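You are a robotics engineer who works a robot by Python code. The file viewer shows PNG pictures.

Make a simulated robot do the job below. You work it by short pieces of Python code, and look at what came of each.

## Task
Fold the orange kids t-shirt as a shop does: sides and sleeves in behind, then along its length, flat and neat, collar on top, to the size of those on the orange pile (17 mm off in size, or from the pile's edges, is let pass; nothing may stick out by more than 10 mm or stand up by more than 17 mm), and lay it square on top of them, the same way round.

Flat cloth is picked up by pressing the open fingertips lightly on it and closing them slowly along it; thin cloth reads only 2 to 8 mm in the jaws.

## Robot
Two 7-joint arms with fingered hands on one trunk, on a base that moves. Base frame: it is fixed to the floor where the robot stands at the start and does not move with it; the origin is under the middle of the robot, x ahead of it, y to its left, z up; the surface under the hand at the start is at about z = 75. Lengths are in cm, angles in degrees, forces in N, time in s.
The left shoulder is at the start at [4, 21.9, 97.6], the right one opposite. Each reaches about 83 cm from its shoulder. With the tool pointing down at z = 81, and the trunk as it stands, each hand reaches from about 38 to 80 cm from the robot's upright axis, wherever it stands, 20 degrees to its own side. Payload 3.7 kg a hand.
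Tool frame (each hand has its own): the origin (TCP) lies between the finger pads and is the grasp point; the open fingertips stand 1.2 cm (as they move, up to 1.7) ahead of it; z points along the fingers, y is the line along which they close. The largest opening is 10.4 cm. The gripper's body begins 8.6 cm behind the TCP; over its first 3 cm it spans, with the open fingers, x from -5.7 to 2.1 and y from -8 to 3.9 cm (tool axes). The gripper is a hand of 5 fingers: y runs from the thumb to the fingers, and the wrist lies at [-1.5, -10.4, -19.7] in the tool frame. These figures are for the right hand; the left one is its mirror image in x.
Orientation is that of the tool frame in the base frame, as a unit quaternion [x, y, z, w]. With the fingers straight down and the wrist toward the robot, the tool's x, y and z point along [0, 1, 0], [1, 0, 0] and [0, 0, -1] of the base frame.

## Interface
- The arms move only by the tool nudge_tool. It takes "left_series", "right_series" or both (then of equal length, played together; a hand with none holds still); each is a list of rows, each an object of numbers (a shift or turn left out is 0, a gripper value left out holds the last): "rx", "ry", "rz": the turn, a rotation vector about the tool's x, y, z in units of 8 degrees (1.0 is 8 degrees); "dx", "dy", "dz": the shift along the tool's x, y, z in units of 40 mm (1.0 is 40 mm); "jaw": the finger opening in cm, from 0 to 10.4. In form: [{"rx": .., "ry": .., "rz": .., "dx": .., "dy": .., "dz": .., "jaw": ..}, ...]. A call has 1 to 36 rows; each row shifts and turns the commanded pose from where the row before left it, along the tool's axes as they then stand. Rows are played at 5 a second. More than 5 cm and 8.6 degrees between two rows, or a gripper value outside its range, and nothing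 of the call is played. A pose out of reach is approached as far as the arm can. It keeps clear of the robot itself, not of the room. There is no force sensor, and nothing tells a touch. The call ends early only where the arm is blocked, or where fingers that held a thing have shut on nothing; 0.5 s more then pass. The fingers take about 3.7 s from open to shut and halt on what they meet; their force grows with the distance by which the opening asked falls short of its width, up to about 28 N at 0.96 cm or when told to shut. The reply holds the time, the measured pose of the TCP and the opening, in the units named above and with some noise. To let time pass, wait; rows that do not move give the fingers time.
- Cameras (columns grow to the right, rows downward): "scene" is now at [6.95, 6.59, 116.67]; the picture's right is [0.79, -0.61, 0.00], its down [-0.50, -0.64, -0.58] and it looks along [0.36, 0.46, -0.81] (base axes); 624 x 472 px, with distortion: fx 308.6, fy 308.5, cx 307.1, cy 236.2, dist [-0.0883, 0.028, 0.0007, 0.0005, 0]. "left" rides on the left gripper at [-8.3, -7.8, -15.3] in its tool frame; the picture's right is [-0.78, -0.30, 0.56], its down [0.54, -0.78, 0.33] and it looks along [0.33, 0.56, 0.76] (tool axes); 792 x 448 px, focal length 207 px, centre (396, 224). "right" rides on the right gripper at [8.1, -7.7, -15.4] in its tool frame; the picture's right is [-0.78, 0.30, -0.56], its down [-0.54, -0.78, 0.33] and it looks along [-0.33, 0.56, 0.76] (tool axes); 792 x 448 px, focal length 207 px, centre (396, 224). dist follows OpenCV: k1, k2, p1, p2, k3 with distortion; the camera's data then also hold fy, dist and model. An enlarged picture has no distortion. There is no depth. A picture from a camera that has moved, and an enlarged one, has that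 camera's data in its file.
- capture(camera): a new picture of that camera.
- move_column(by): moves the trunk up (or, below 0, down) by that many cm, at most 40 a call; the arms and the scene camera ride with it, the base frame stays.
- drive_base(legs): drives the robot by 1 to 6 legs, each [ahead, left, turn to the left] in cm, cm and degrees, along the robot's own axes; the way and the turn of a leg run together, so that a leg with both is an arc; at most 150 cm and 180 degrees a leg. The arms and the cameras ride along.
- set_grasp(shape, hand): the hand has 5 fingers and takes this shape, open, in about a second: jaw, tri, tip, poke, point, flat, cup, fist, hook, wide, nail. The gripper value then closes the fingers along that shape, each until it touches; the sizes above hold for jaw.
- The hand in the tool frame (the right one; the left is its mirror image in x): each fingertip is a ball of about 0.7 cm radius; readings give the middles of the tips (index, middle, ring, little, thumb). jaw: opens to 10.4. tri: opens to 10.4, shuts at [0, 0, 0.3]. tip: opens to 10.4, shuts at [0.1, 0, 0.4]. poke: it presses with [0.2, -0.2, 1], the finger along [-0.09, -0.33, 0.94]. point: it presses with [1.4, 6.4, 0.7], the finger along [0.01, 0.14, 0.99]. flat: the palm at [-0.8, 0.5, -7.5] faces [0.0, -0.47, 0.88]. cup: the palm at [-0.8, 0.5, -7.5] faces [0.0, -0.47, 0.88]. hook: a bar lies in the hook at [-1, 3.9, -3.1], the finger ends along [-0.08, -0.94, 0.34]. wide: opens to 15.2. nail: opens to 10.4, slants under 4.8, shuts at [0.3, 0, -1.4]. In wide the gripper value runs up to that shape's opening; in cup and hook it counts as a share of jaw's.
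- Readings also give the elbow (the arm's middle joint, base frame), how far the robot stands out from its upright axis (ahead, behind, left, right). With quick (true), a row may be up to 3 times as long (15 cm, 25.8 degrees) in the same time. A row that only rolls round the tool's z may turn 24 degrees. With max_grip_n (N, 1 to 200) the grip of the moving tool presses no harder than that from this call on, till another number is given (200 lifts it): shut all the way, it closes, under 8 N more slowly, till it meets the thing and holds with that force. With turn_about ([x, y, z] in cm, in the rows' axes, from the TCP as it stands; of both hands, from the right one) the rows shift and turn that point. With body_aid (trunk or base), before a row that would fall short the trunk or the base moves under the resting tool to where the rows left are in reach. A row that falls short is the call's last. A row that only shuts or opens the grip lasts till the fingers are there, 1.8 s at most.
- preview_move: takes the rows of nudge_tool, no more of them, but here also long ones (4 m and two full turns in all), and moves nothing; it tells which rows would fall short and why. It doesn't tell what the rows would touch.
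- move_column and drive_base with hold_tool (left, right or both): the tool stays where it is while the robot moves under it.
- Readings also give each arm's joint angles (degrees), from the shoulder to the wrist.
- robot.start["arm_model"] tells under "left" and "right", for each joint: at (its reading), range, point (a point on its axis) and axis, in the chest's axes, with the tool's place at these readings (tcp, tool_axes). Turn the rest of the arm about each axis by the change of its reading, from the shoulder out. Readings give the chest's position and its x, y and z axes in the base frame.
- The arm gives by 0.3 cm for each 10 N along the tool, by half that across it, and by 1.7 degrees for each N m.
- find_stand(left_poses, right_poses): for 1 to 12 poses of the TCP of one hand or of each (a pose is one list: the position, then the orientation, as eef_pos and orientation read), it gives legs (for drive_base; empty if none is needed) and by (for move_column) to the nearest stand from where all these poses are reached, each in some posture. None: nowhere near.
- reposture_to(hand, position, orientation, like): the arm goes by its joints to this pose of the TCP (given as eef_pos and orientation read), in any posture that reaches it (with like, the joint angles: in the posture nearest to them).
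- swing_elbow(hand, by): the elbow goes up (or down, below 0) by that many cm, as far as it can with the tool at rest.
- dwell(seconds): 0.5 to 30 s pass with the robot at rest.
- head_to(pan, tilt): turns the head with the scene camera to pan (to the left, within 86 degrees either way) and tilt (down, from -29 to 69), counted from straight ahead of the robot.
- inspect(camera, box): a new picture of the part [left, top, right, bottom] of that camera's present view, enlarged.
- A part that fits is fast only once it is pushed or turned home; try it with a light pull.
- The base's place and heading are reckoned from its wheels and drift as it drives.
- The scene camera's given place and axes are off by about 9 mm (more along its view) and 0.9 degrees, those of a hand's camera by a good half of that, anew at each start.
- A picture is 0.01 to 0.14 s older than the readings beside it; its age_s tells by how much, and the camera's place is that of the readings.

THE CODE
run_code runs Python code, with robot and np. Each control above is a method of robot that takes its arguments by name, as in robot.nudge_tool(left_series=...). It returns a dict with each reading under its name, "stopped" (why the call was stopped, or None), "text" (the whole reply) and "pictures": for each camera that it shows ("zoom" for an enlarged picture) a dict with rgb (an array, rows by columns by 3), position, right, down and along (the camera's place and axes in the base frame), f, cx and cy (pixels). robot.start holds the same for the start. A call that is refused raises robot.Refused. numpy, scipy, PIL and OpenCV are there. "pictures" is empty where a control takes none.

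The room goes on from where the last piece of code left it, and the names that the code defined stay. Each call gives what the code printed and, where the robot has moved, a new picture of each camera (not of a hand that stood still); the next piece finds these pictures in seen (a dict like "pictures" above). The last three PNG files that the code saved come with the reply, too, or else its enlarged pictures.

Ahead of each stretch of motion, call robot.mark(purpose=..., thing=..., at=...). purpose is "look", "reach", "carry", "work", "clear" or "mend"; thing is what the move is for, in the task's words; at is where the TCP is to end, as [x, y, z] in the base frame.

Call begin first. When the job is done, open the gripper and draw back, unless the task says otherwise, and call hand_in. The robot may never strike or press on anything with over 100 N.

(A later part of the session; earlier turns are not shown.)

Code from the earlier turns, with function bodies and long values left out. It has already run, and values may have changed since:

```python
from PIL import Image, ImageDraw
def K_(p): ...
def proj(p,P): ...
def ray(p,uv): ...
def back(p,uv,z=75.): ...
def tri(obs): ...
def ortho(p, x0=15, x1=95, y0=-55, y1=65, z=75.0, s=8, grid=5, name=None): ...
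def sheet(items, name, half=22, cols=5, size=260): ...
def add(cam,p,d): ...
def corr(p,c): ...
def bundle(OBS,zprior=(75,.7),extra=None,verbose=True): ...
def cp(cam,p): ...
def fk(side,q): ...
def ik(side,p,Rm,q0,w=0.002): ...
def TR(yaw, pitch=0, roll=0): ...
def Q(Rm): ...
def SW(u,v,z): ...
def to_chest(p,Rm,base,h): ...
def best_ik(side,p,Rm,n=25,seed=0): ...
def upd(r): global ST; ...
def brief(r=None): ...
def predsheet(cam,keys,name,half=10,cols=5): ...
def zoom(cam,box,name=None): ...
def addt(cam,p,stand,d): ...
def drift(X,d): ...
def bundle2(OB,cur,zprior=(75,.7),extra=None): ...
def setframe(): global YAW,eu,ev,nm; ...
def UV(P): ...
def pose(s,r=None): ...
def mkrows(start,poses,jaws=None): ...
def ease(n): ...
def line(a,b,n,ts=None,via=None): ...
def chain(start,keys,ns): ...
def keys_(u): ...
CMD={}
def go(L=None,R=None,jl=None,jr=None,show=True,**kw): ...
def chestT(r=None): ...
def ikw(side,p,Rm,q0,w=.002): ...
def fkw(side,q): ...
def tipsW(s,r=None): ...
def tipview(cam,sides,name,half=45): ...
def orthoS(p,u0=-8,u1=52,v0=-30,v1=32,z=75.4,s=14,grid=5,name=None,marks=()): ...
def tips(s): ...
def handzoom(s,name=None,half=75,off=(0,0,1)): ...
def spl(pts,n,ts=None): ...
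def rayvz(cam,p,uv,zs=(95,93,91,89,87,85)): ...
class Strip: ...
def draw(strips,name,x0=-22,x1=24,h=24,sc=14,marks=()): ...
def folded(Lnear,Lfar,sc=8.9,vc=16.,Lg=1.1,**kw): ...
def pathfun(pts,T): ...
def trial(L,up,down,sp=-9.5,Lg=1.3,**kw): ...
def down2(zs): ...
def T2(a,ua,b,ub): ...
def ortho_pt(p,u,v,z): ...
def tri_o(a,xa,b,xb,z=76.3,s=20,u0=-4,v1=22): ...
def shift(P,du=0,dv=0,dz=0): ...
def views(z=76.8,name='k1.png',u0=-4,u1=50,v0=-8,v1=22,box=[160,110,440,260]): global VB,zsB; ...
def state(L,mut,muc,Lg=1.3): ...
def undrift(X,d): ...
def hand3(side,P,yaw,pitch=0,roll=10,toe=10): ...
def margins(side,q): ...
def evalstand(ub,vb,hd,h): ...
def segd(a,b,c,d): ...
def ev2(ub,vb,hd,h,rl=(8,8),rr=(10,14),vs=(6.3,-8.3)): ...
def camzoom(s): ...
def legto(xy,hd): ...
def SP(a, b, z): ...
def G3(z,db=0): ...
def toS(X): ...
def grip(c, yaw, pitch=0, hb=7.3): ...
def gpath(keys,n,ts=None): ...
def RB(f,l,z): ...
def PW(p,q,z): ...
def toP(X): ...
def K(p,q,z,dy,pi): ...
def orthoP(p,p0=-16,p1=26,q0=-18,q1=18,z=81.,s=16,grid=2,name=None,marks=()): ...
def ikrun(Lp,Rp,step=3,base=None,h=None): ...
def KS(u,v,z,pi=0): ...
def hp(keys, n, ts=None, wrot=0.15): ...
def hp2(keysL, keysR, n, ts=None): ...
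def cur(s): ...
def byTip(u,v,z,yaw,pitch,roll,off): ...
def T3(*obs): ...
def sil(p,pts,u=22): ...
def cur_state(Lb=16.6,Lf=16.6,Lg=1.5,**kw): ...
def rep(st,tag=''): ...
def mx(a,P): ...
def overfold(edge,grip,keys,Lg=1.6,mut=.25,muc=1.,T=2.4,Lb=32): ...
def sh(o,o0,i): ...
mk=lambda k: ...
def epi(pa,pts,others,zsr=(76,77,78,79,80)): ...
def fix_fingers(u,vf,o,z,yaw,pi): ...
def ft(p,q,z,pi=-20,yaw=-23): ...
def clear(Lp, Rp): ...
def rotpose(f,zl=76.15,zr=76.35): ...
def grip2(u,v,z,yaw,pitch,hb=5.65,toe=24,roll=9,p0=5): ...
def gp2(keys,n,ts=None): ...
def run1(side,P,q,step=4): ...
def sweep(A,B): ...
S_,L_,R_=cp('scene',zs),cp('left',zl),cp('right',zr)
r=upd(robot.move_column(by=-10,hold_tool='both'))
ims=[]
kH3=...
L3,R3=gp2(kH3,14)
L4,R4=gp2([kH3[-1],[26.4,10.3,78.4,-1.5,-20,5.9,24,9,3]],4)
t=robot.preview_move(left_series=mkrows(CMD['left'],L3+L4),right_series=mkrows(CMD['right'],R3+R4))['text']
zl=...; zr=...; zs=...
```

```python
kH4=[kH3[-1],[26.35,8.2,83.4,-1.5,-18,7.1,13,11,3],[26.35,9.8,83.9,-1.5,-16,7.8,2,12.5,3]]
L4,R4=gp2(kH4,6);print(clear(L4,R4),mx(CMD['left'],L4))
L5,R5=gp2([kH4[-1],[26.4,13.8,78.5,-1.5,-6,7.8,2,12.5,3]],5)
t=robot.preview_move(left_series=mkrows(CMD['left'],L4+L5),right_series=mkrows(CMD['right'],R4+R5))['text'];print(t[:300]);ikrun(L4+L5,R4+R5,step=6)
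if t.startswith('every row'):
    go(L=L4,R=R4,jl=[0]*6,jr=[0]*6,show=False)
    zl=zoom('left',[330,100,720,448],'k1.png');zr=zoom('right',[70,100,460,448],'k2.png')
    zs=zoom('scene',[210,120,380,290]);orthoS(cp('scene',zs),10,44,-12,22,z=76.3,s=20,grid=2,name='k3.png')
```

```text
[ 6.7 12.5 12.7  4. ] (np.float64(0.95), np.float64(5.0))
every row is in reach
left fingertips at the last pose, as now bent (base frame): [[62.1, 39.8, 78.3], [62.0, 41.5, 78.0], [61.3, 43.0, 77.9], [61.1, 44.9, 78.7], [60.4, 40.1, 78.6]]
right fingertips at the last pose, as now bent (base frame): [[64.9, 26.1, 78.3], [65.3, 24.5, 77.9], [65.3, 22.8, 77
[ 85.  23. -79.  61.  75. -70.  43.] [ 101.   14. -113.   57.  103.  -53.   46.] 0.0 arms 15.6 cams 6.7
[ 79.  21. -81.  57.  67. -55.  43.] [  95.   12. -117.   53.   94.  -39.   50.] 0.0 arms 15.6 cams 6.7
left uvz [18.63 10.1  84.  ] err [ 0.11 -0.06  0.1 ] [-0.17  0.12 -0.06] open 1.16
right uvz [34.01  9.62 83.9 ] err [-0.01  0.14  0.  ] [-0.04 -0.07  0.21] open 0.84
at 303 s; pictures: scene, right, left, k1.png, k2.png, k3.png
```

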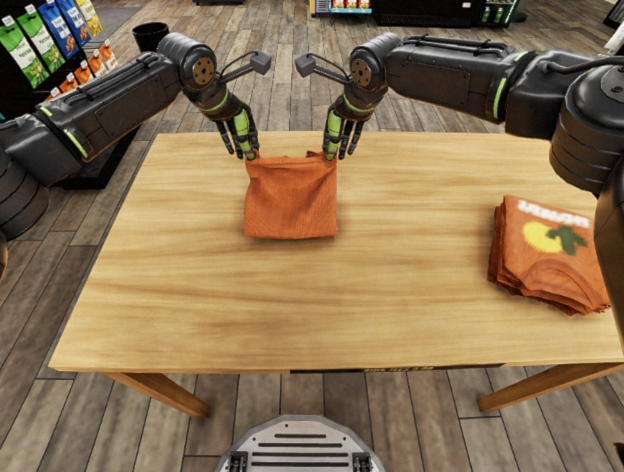

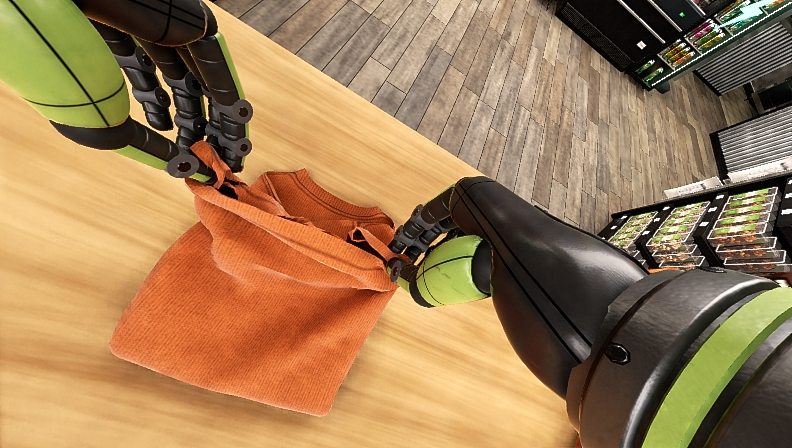

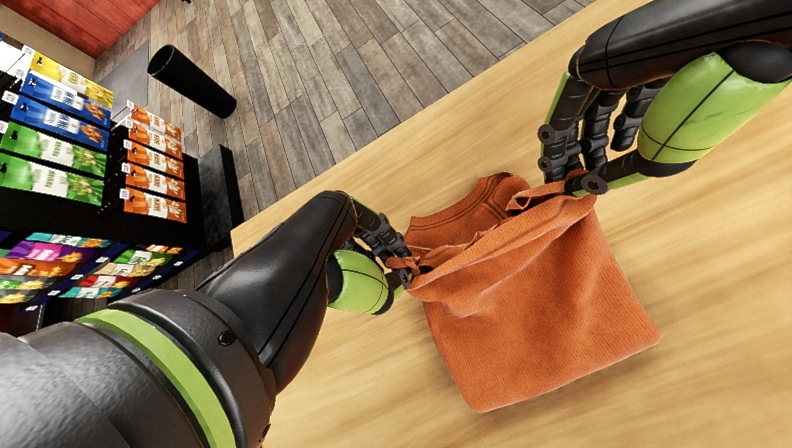

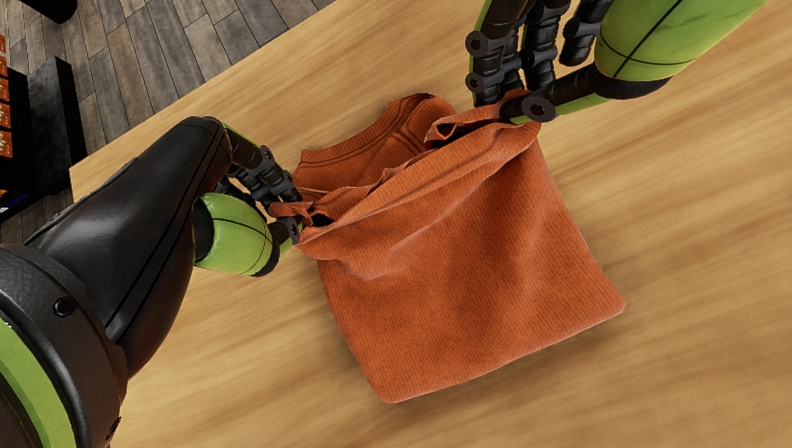

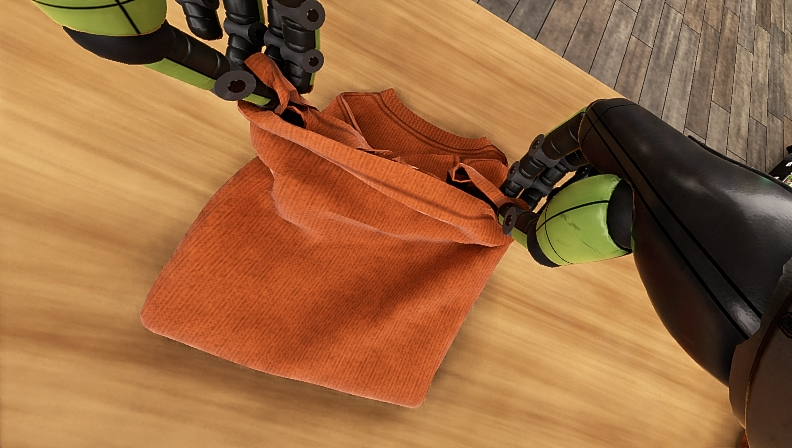

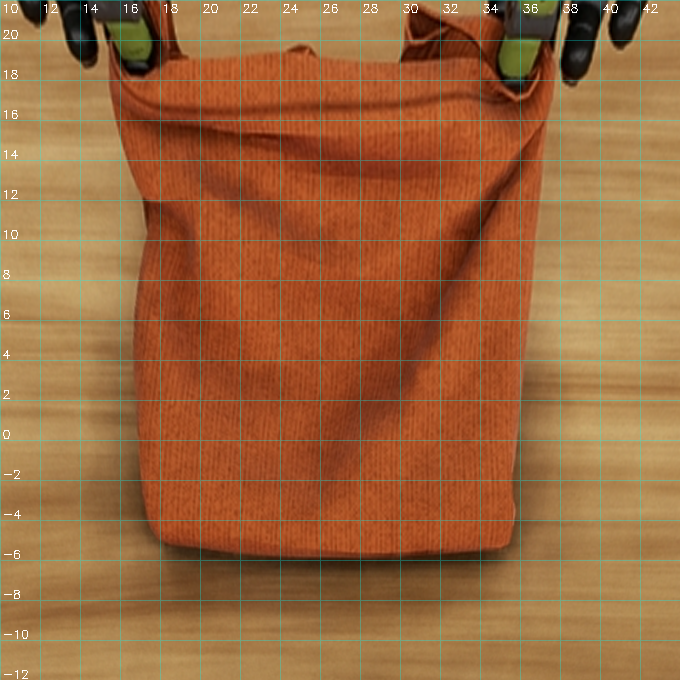

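```python
import inspect as _i
print(cur('left'),cur('right'))
print(kH4[-1])
```

```text
[np.float64(18.55267286519065), np.float64(10.004180196801407), np.float64(83.89999999999999), np.float64(1.0796213189599477), np.float64(-13.392889773516117), np.float64(-12.55910907047708)] [np.float64(34.147327134809345), np.float64(9.595819803198589), np.float64(83.89999999999999), np.float64(-2.079621318959946), np.float64(-13.392889773516114), np.float64(12.55910907047708)]
[26.35, 9.8, 83.9, -1.5, -16, 7.8, 2, 12.5, 3]
at 303 s; pictures: none, as the robot has not moved
```

```python
for c in ('scene','left','right'):
    p=robot.capture(camera=c)['pictures'][c]
    im=Image.fromarray(p['rgb']); im=im.resize((int(im.width*1.6),int(im.height*1.6)),Image.LANCZOS); im.save(f'/tmp/{c}_now.png')
```

```text
at 303 s; pictures: scene_now.png, left_now.png, right_now.png
```

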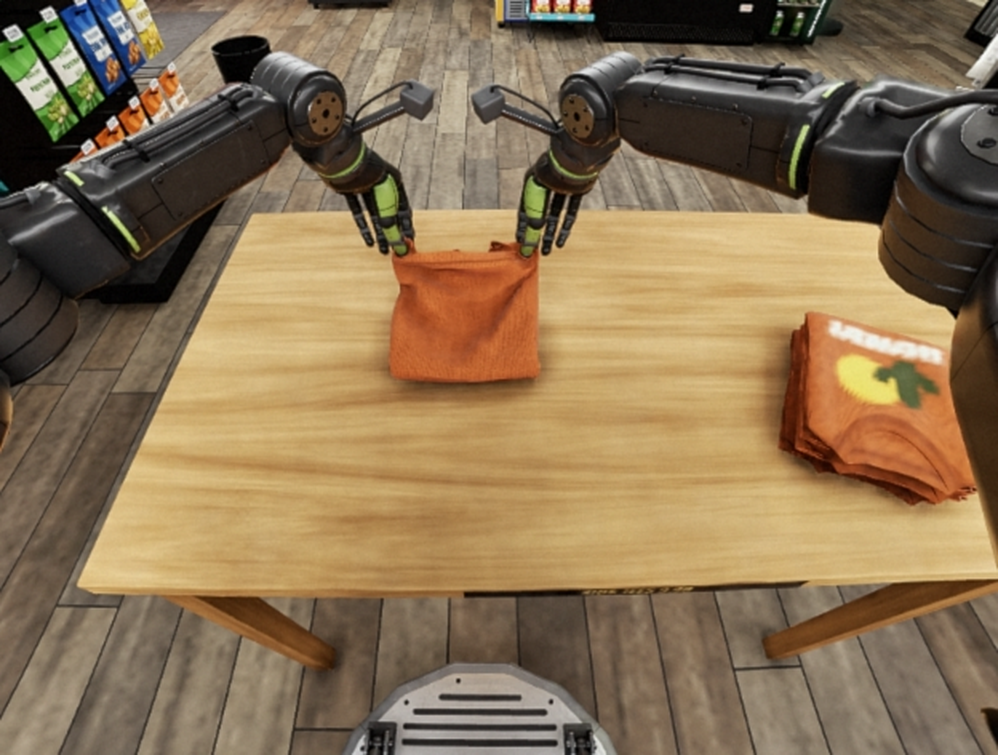

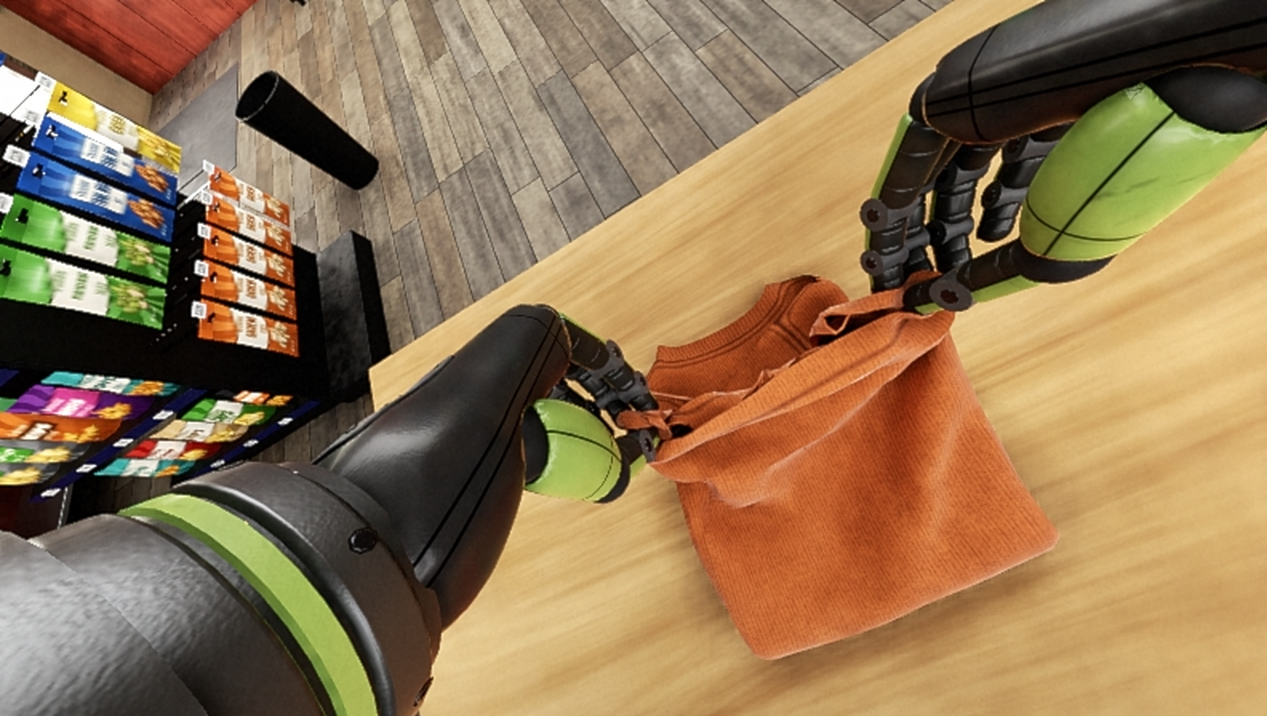

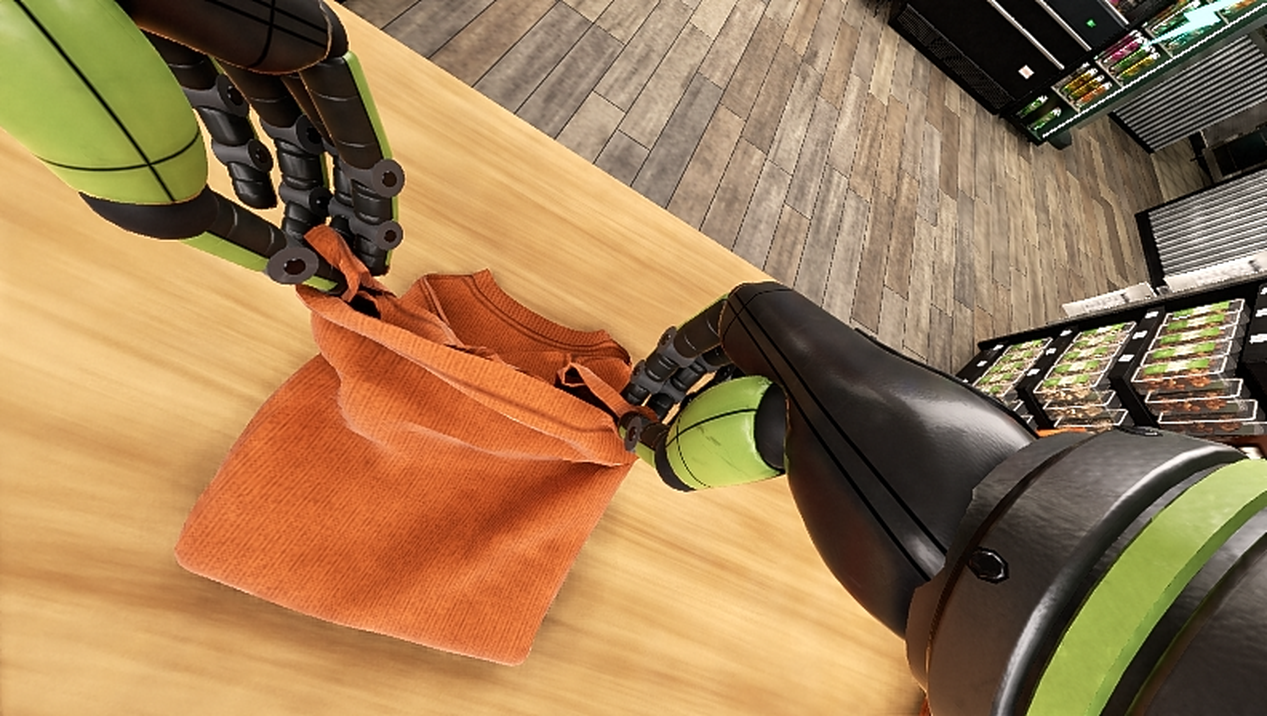

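```python
zl=zoom('left',[370,150,680,330],'/tmp/zl.png'); zr=zoom('right',[110,130,420,310],'/tmp/zr.png'); zs=zoom('scene',[215,125,365,250],'/tmp/zs.png')
print(zl['rgb'].shape,zr['rgb'].shape,zs['rgb'].shape)
for s in('left','right'): print(s,np.array([UV(t) for t in tipsW(s)]).round(1))
```

```text
(448, 792, 3) (448, 792, 3) (471, 624, 3)
left [[19.3 11.  83.6]
 [17.7 11.1 83.2]
 [16.1 10.9 83.2]
 [14.2 11.2 84. ]
 [18.6  9.7 84.1]]
right [[33.3 10.6 83.5]
 [35.  10.6 83.2]
 [36.7 10.3 83.1]
 [38.4 10.5 84. ]
 [33.9  9.2 83.9]]
at 303 s; pictures: zl.png, zr.png, zs.png
```

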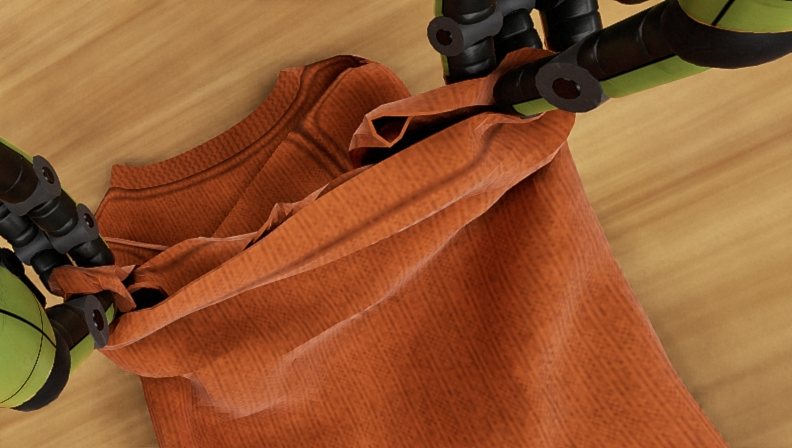

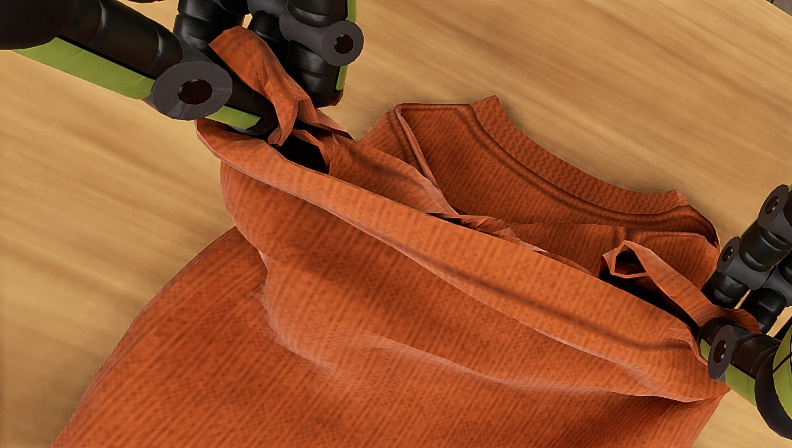

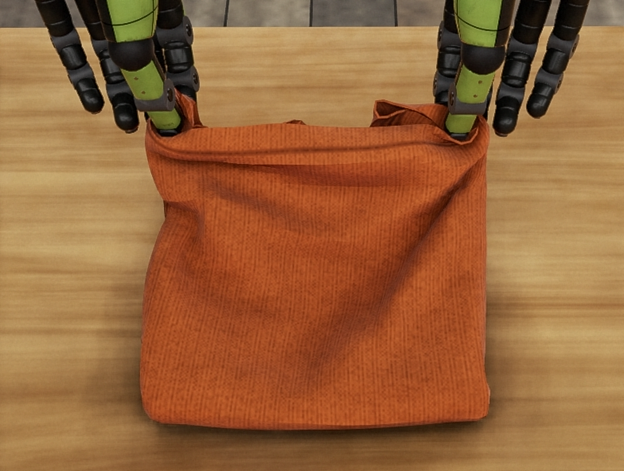

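```python
ZL=cp('left',zl);ZR=cp('right',zr);ZS=cp('scene',zs)
print('neck L',T3((ZL,(112,165)),(ZR,(495,95))))
print('neck R',T3((ZL,(281,70)),(ZR,(678,191))))
print('hem mid ruffle',T3((ZL,(276,205)),(ZR,(480,217)),(ZS,(297,121))))
print('R flap tip',T3((ZL,(366,117)),(ZR,(625,241)),(ZS,(377,101))))
print('hem L corner',T3((ZR,(197,121)),(ZS,(148,119))))
print('hem R corner',T3((ZL,(575,114)),(ZS,(487,125))))
for nm_,uv in [('foldL',(148,421)),('foldR',(488,417)),('foldM',(320,429))]:
    print(nm_,[UV(back(ZS,np.array([uv],float),z)[0]).round(1) for z in (75.6,76.2,77)])
```

```text
neck L (array([21.44, 15.96, 78.67]), np.float64(0.8))
neck R (array([30.59, 15.89, 78.59]), np.float64(1.0))
hem mid ruffle (array([25.65,  9.43, 84.37]), np.float64(16.5))
R flap tip (array([29.86, 10.71, 84.46]), np.float64(12.7))
hem L corner (array([17.9 ,  8.4 , 85.07]), np.float64(0.9))
hem R corner (array([35.56,  8.  , 84.27]), np.float64(16.9))
foldL [array([17.6, -4.6, 75.6]), array([17.8, -5.1, 76.2]), array([18. , -5.7, 77. ])]
foldR [array([35.6, -4.8, 75.6]), array([35.5, -5.3, 76.2]), array([35.4, -5.9, 77. ])]
foldM [array([26.7, -5.4, 75.6]), array([26.7, -5.8, 76.2]), array([26.8, -6.4, 77. ])]
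at 303 s; pictures: none, as the robot has not moved
```

```python
kH5=[kH4[-1],[26.3,14.0,78.6,-1.5,-6,7.6,2,12.5,3]]
L5,R5=gp2(kH5,6)
print(mx(CMD['left'],L5),mx(CMD['right'],R5),clear(L5,R5))
robot.mark(purpose='work',thing='orange kids t-shirt (fold along its length)',at=[float(x) for x in R5[-1][0]])
r=go(L5,R5)
zl=handzoom('left','/tmp/zl.png',half=110); zr=handzoom('right','/tmp/zr.png',half=110); zs=zoom('scene',[215,125,365,250],'/tmp/zs.png')
```

```text
(np.float64(1.45), np.float64(2.15)) (np.float64(1.45), np.float64(2.15)) [ 6.3 12.2 12.4 10.3]
t 304.3 stopped None base [-4.21, 17.24, 11.2] chest [-3.89, 17.31, 104.5]
left [61.24, 40.31, 78.62] y [ 0.98  0.17 -0.06] z [-0.01 -0.23 -0.97] open 1.16 q [79.7, 20.3, -81.5, 55.8, 67.6, -54.3, 42.3] elbow [23.11, 54.31, 99.38]
   tips [[-0.59, 0.95, 0.3], [1.11, 1.09, 0.28], [2.67, 0.82, 0.06], [4.27, 0.88, -1.23], [0.0, -0.45, -0.04]]
right [64.14, 25.54, 78.64] y [ 0.97  0.23 -0.05] z [-0.1   0.19 -0.98] open 0.84 q [94.8, 11.4, -116.8, 52.3, 93.8, -39.6, 48.8] elbow [35.61, -1.81, 106.31]
   tips [[0.67, 1.07, 0.31], [-1.12, 1.11, 0.24], [-2.73, 0.81, -0.02], [-4.24, 0.84, -1.22], [0.08, -0.42, 0.09]]
left uvz [18.78 14.31 78.62] err [ 0.12 -0.05  0.02] [-0.21  0.07 -0.1 ] open 1.16
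right uvz [33.83 13.81 78.64] err [-0.    0.07  0.04] [-0.44 -0.07  0.35] open 0.84
at 305 s; pictures: scene, right, left, zl.png, zr.png, zs.png
```

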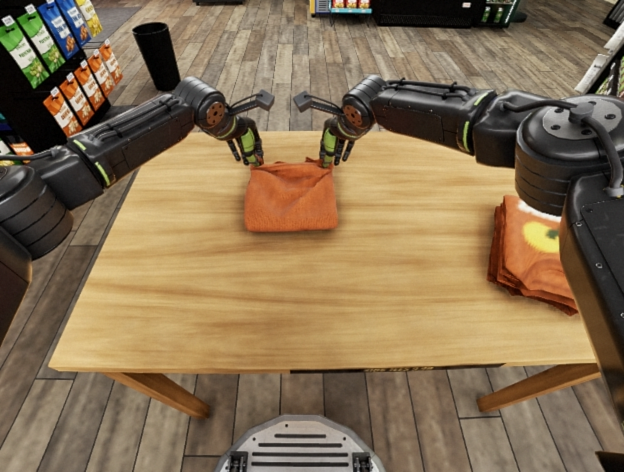

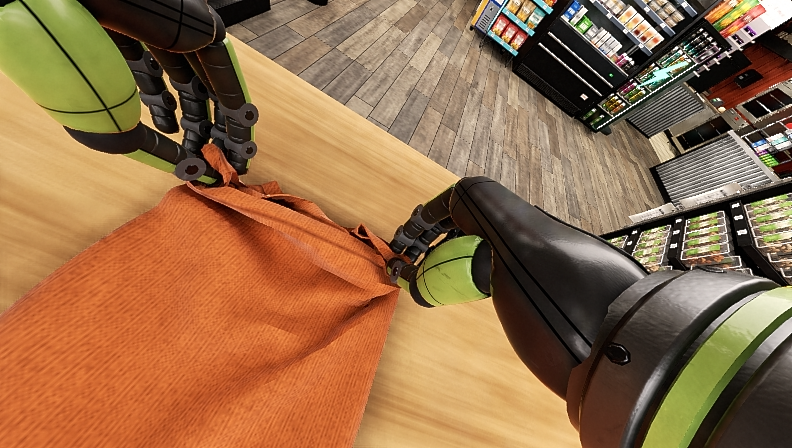

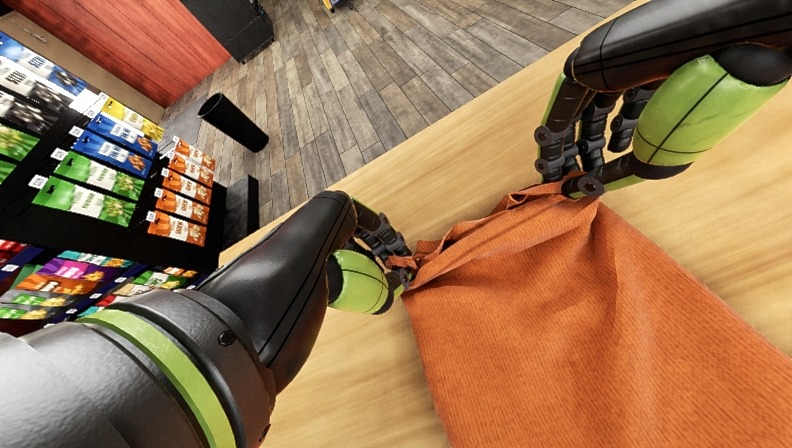

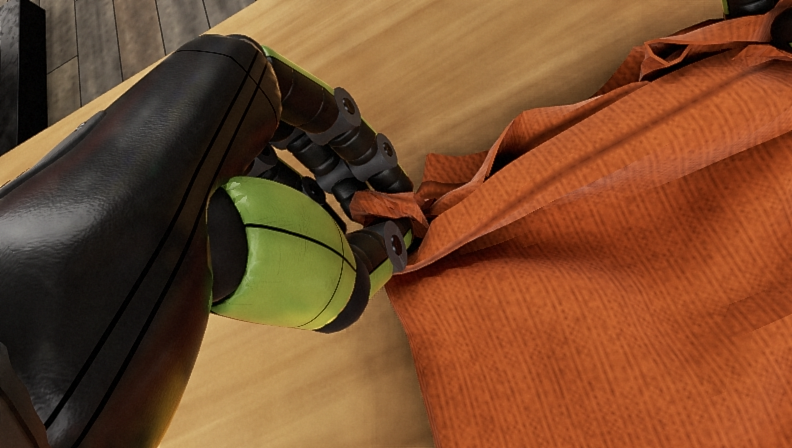

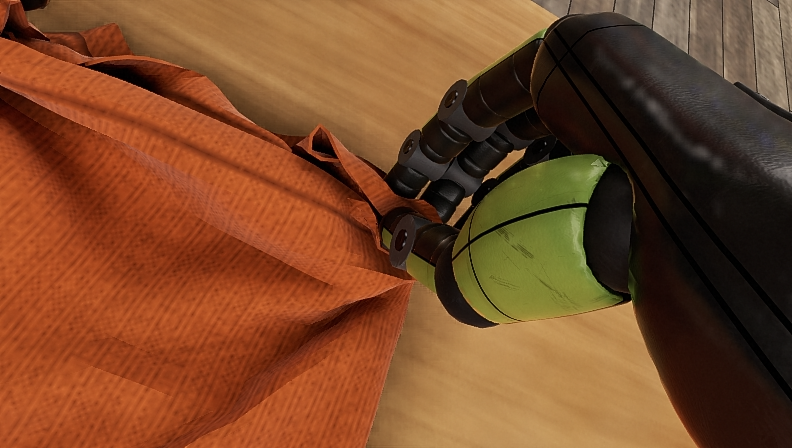

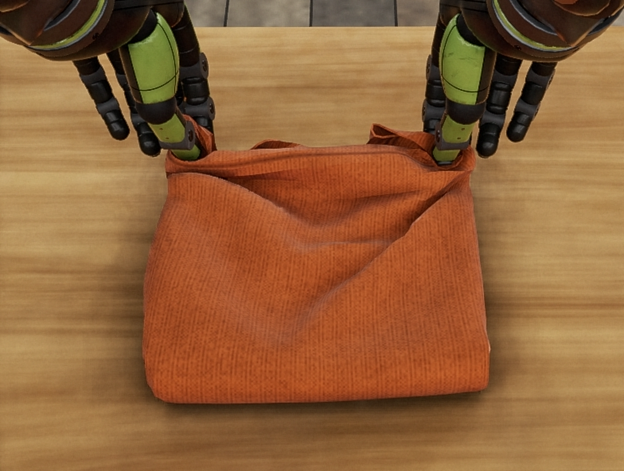

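```python
ZL=cp('left',zl);ZR=cp('right',zr);ZS=cp('scene',zs)
for nm_,uv in [('foldL',(158,400)),('foldR',(487,389)),('foldM',(320,402)),('Lside',(143,345)),('Rside',(490,345))]:
    print(nm_,[UV(back(ZS,np.array([uv],float),z)[0]).round(1) for z in (75.6,76.2,77)])
print('neck L',T3((ZL,(427,154)),(ZR,(117,23))),UV(back(ZL,np.array([[427,154.]]),76)[0]).round(1),UV(back(ZR,np.array([[117,23.]]),76)[0]).round(1))
print('R flap tip',T3((ZL,(646,43)),(ZR,(322,124))),T3((ZR,(322,124)),(ZS,(373,124))))
print('mid ruffle',T3((ZL,(521,112)),(ZR,(205,76))),T3((ZR,(205,76)),(ZS,(275,141))))
PS=cp('scene',seen['scene']);PL=cp('left',seen['left']);PR=cp('right',seen['right'])
a=orthoS(ZS,12,42,-10,22,76.5,22,2);b=orthoS(PL,12,42,-10,22,76.5,22,2);c=orthoS(PR,12,42,-10,22,76.5,22,2)
Image.fromarray(np.hstack([a,b,c])).save('/tmp/o.png')
```

```text
foldL [array([18. , -3.2, 75.6]), array([18.2, -3.7, 76.2]), array([18.3, -4.3, 77. ])]
foldR [array([35.8, -2.9, 75.6]), array([35.7, -3.4, 76.2]), array([35.5, -4. , 77. ])]
foldM [array([26.7, -3.5, 75.6]), array([26.7, -4. , 76.2]), array([26.8, -4.7, 77. ])]
Lside [array([16.9,  0.8, 75.6]), array([17. ,  0.3, 76.2]), array([17.2, -0.5, 77. ])]
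Rside [array([36.2,  0.3, 75.6]), array([36.1, -0.2, 76.2]), array([36. , -0.9, 77. ])]
neck L (array([21.29, 16.39, 77.42]), np.float64(0.3)) [21.2 17.  76. ] [20.7 17.1 76. ]
R flap tip (array([29.42, 14.54, 80.91]), np.float64(1.1)) (array([29.78, 15.45, 79.13]), np.float64(8.2))
mid ruffle (array([25.24, 15.31, 78.94]), np.float64(2.0)) (array([24.34, 16.35, 77.04]), np.float64(8.7))
at 305 s; pictures: o.png
```

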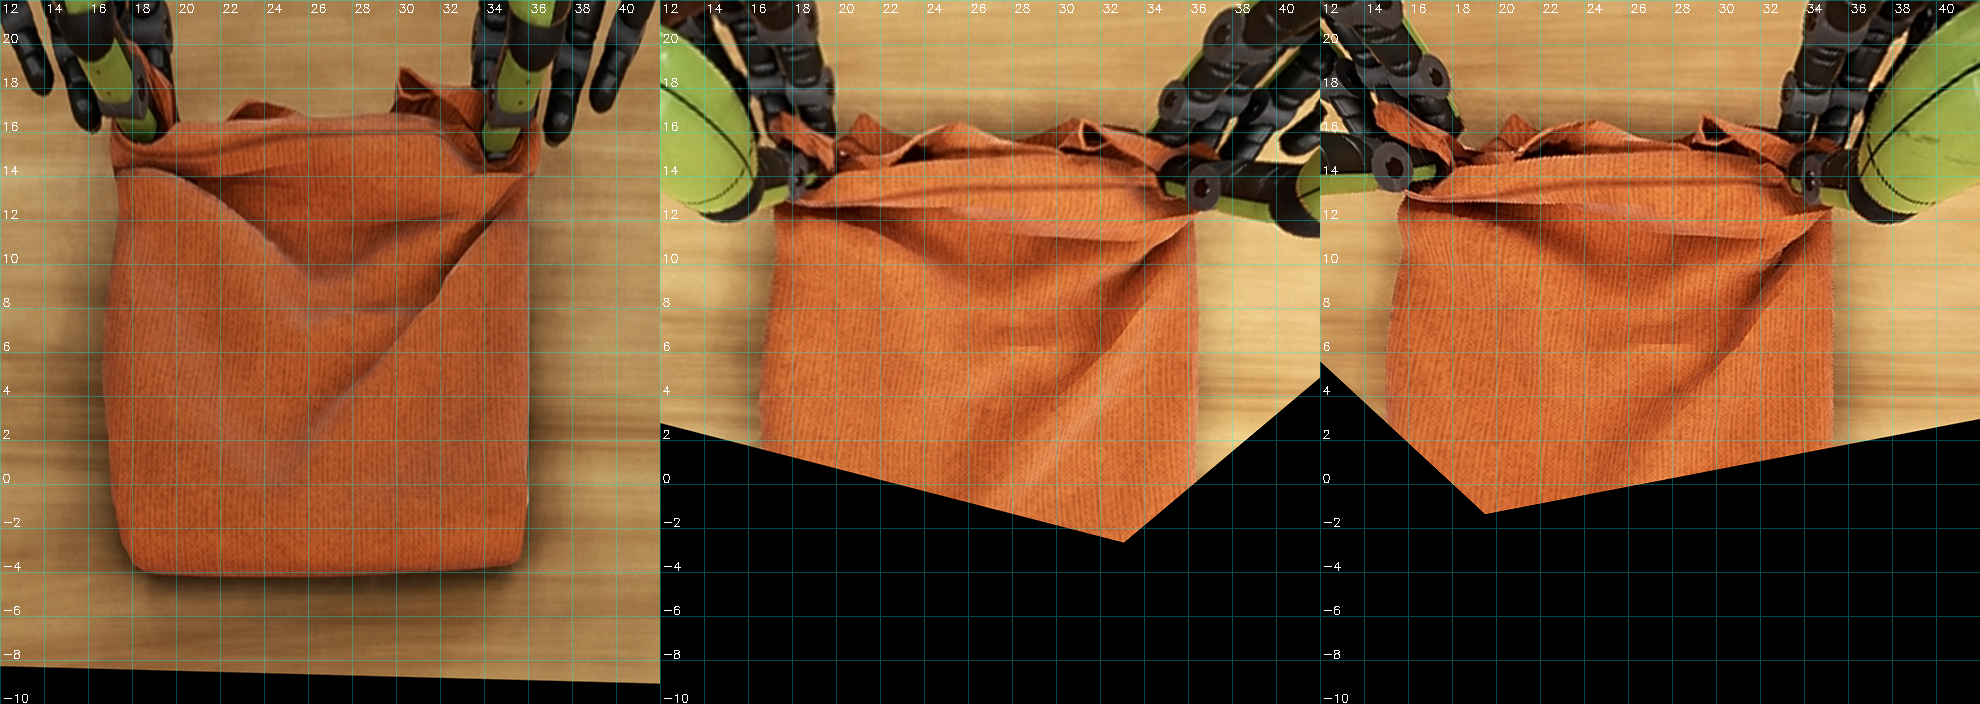

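```python
for k in ('kH','kH1','kH2','kH3','kH4'):
    if k in globals(): print(k,np.array(globals()[k]).round(1).tolist())
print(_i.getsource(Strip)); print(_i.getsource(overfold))
```

```text
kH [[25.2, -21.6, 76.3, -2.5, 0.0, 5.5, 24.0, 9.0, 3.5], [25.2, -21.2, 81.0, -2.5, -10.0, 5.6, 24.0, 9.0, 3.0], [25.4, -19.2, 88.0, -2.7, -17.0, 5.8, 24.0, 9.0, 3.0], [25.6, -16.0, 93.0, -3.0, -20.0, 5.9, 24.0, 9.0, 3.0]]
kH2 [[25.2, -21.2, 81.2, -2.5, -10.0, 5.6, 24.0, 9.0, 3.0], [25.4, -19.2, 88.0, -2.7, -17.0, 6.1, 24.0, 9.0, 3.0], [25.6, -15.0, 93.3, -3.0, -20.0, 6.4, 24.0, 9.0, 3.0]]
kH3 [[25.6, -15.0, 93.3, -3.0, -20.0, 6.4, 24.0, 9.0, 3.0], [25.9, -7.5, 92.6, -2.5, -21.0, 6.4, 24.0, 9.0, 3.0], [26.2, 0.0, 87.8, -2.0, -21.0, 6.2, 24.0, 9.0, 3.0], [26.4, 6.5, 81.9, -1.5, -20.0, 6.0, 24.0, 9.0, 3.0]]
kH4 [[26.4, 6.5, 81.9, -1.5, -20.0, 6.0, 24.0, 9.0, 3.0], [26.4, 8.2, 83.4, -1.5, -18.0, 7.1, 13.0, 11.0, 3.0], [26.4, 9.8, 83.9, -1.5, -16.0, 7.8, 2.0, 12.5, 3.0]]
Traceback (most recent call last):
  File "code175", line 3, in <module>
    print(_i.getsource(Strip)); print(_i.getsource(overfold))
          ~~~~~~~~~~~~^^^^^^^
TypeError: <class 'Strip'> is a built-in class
at 305 s; pictures: none, as the robot has not moved
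```

```python
kH6=[kH5[-1],[26.3,11.2,85.3,-1.5,-12,7.7,2,12.5,3],[26.3,5.3,90.6,-1.5,-15,7.8,2,12.5,3],[26.3,-0.7,91.6,-1.5,-14,7.8,2,12.5,3]]
L6,R6=gp2(kH6,9)
print(mx(CMD['left'],L6),mx(CMD['right'],R6),clear(L6,R6))
pv=robot.preview_move(left_series=mkrows(CMD['left'],L6),right_series=mkrows(CMD['right'],R6));print(pv['text'][:300])
robot.mark(purpose='mend',thing='orange kids t-shirt (length fold landed 1.6 cm off: lift hem back)',at=[float(x) for x in R6[-1][0]])
r=go(L6,R6)
zs=zoom('scene',[205,110,375,260],'/tmp/zs.png');ZS=cp('scene',zs)
PL=cp('left',seen['left']) if False else cp('left',r['pictures']['left']) if r['pictures'] else None
a=orthoS(ZS,12,42,-12,22,76.5,22,2,name='/tmp/o.png')
```

```text
(np.float64(3.34), np.float64(2.02)) (np.float64(3.34), np.float64(2.02)) [ 6.3 12.2 12.4 10.3]
every row is in reach
left fingertips at the last pose, as now bent (base frame): [[47.9, 36.7, 91.3], [47.6, 38.3, 90.9], [47.0, 39.9, 90.9], [46.9, 41.7, 91.7], [46.3, 37.1, 91.7]]
right fingertips at the last pose, as now bent (base frame): [[50.7, 22.9, 91.3], [51.0, 21.3, 90.9], [51.0, 19.6, 90
t 307.9 stopped None base [-4.21, 17.24, 11.2] chest [-4.06, 17.27, 104.41]
left [46.8, 37.21, 91.68] y [ 0.97  0.17 -0.19] z [-0.14 -0.25 -0.96] open 1.16 q [91.8, 36.2, -78.0, 94.6, 76.0, -79.4, 62.6] elbow [18.29, 61.51, 105.72]
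   tips [[-0.59, 0.95, 0.3], [1.05, 1.1, 0.23], [2.67, 0.82, 0.06], [4.27, 0.88, -1.23], [0.0, -0.45, -0.04]]
right [49.87, 21.99, 91.63] y [ 0.96  0.22 -0.19] z [-0.23  0.17 -0.96] open 0.76 q [119.5, 26.8, -117.4, 92.2, 97.6, -54.3, 67.5] elbow [31.72, -11.02, 118.01]
   tips [[0.53, 0.98, 0.48], [-1.04, 1.04, 0.35], [-2.69, 0.49, -0.02], [-4.24, 0.84, -1.22], [0.05, -0.48, 0.03]]
left uvz [18.56 -0.46 91.68] err [ 0.05 -0.05  0.08] [-0.1  -0.12 -0.17] open 1.16
right uvz [34.08 -0.89 91.63] err [0.01 0.02 0.03] [-0.35  0.01  0.09] open 0.76
at 308 s; pictures: scene, right, left, zs.png, o.png
```

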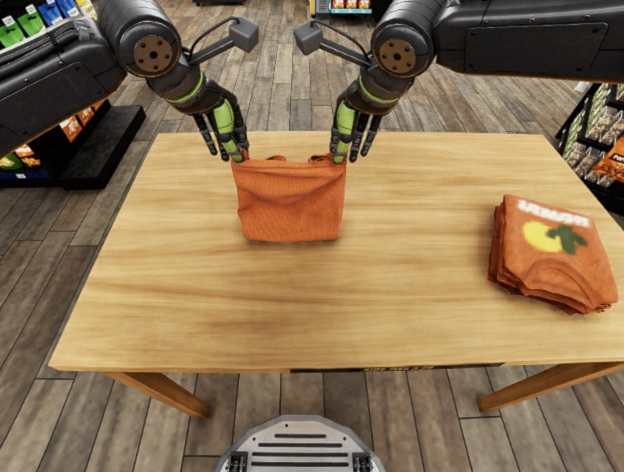

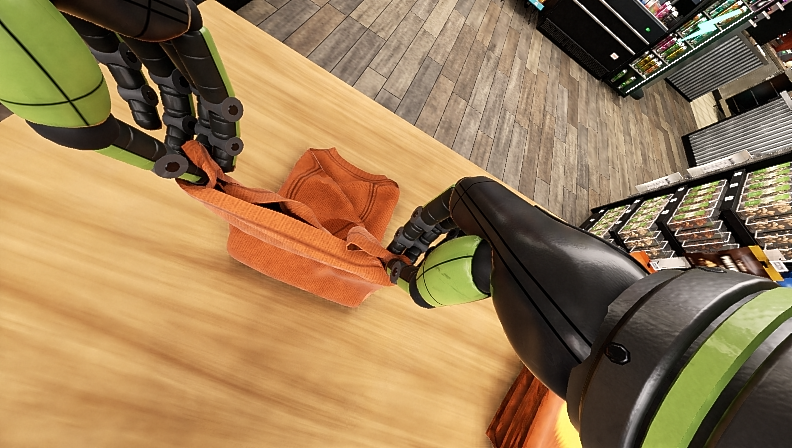

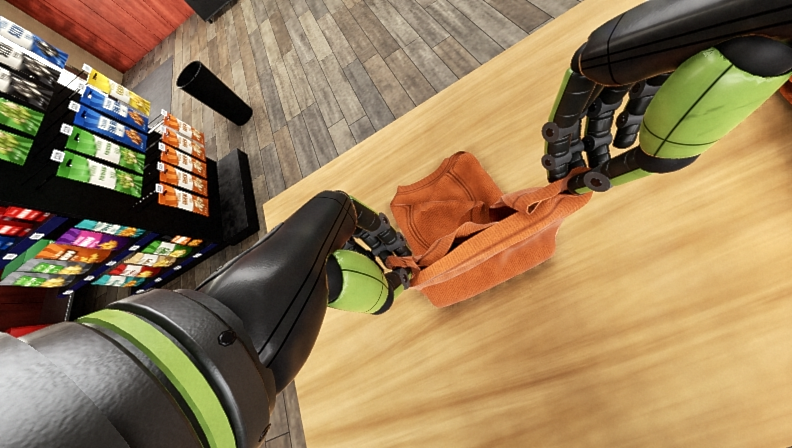

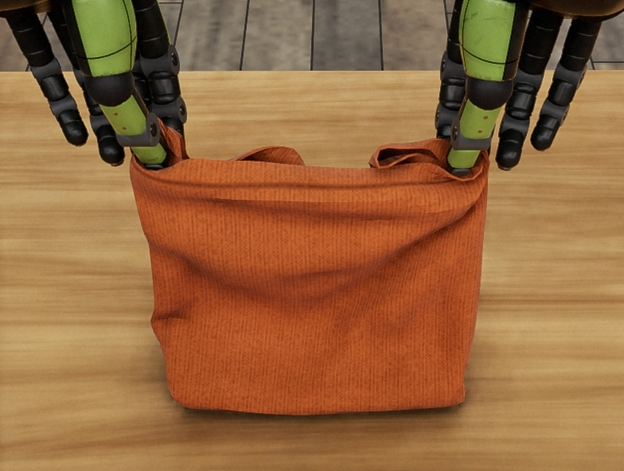

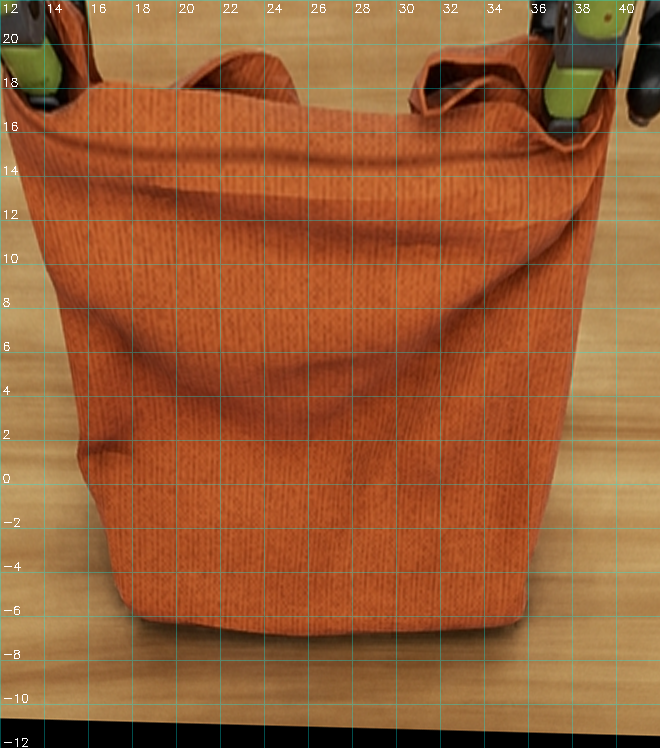

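```python
zl=zoom('left',[360,135,560,290],'/tmp/zl.png');zr=zoom('right',[240,130,440,280],'/tmp/zr.png')
ZL=cp('left',zl);ZR=cp('right',zr)
zp=zoom('scene',[470,185,624,325],'/tmp/zp.png')
b=orthoS(ZL,12,42,0,22,76.,26,2);c=orthoS(ZR,12,42,0,22,76.,26,2)
Image.fromarray(np.hstack([b,c])).save('/tmp/o.png')
Image.fromarray(np.vstack([zl['rgb'],zr['rgb']]) if zl['rgb'].shape[1]==zr['rgb'].shape[1] else zl['rgb']).save('/tmp/zz.png')
Image.fromarray(zp['rgb']).resize((zp['rgb'].shape[1]*2,zp['rgb'].shape[0]*2),Image.LANCZOS).save('/tmp/zp2.png')
```

```text
at 308 s; pictures: o.png, zz.png, zp2.png
```

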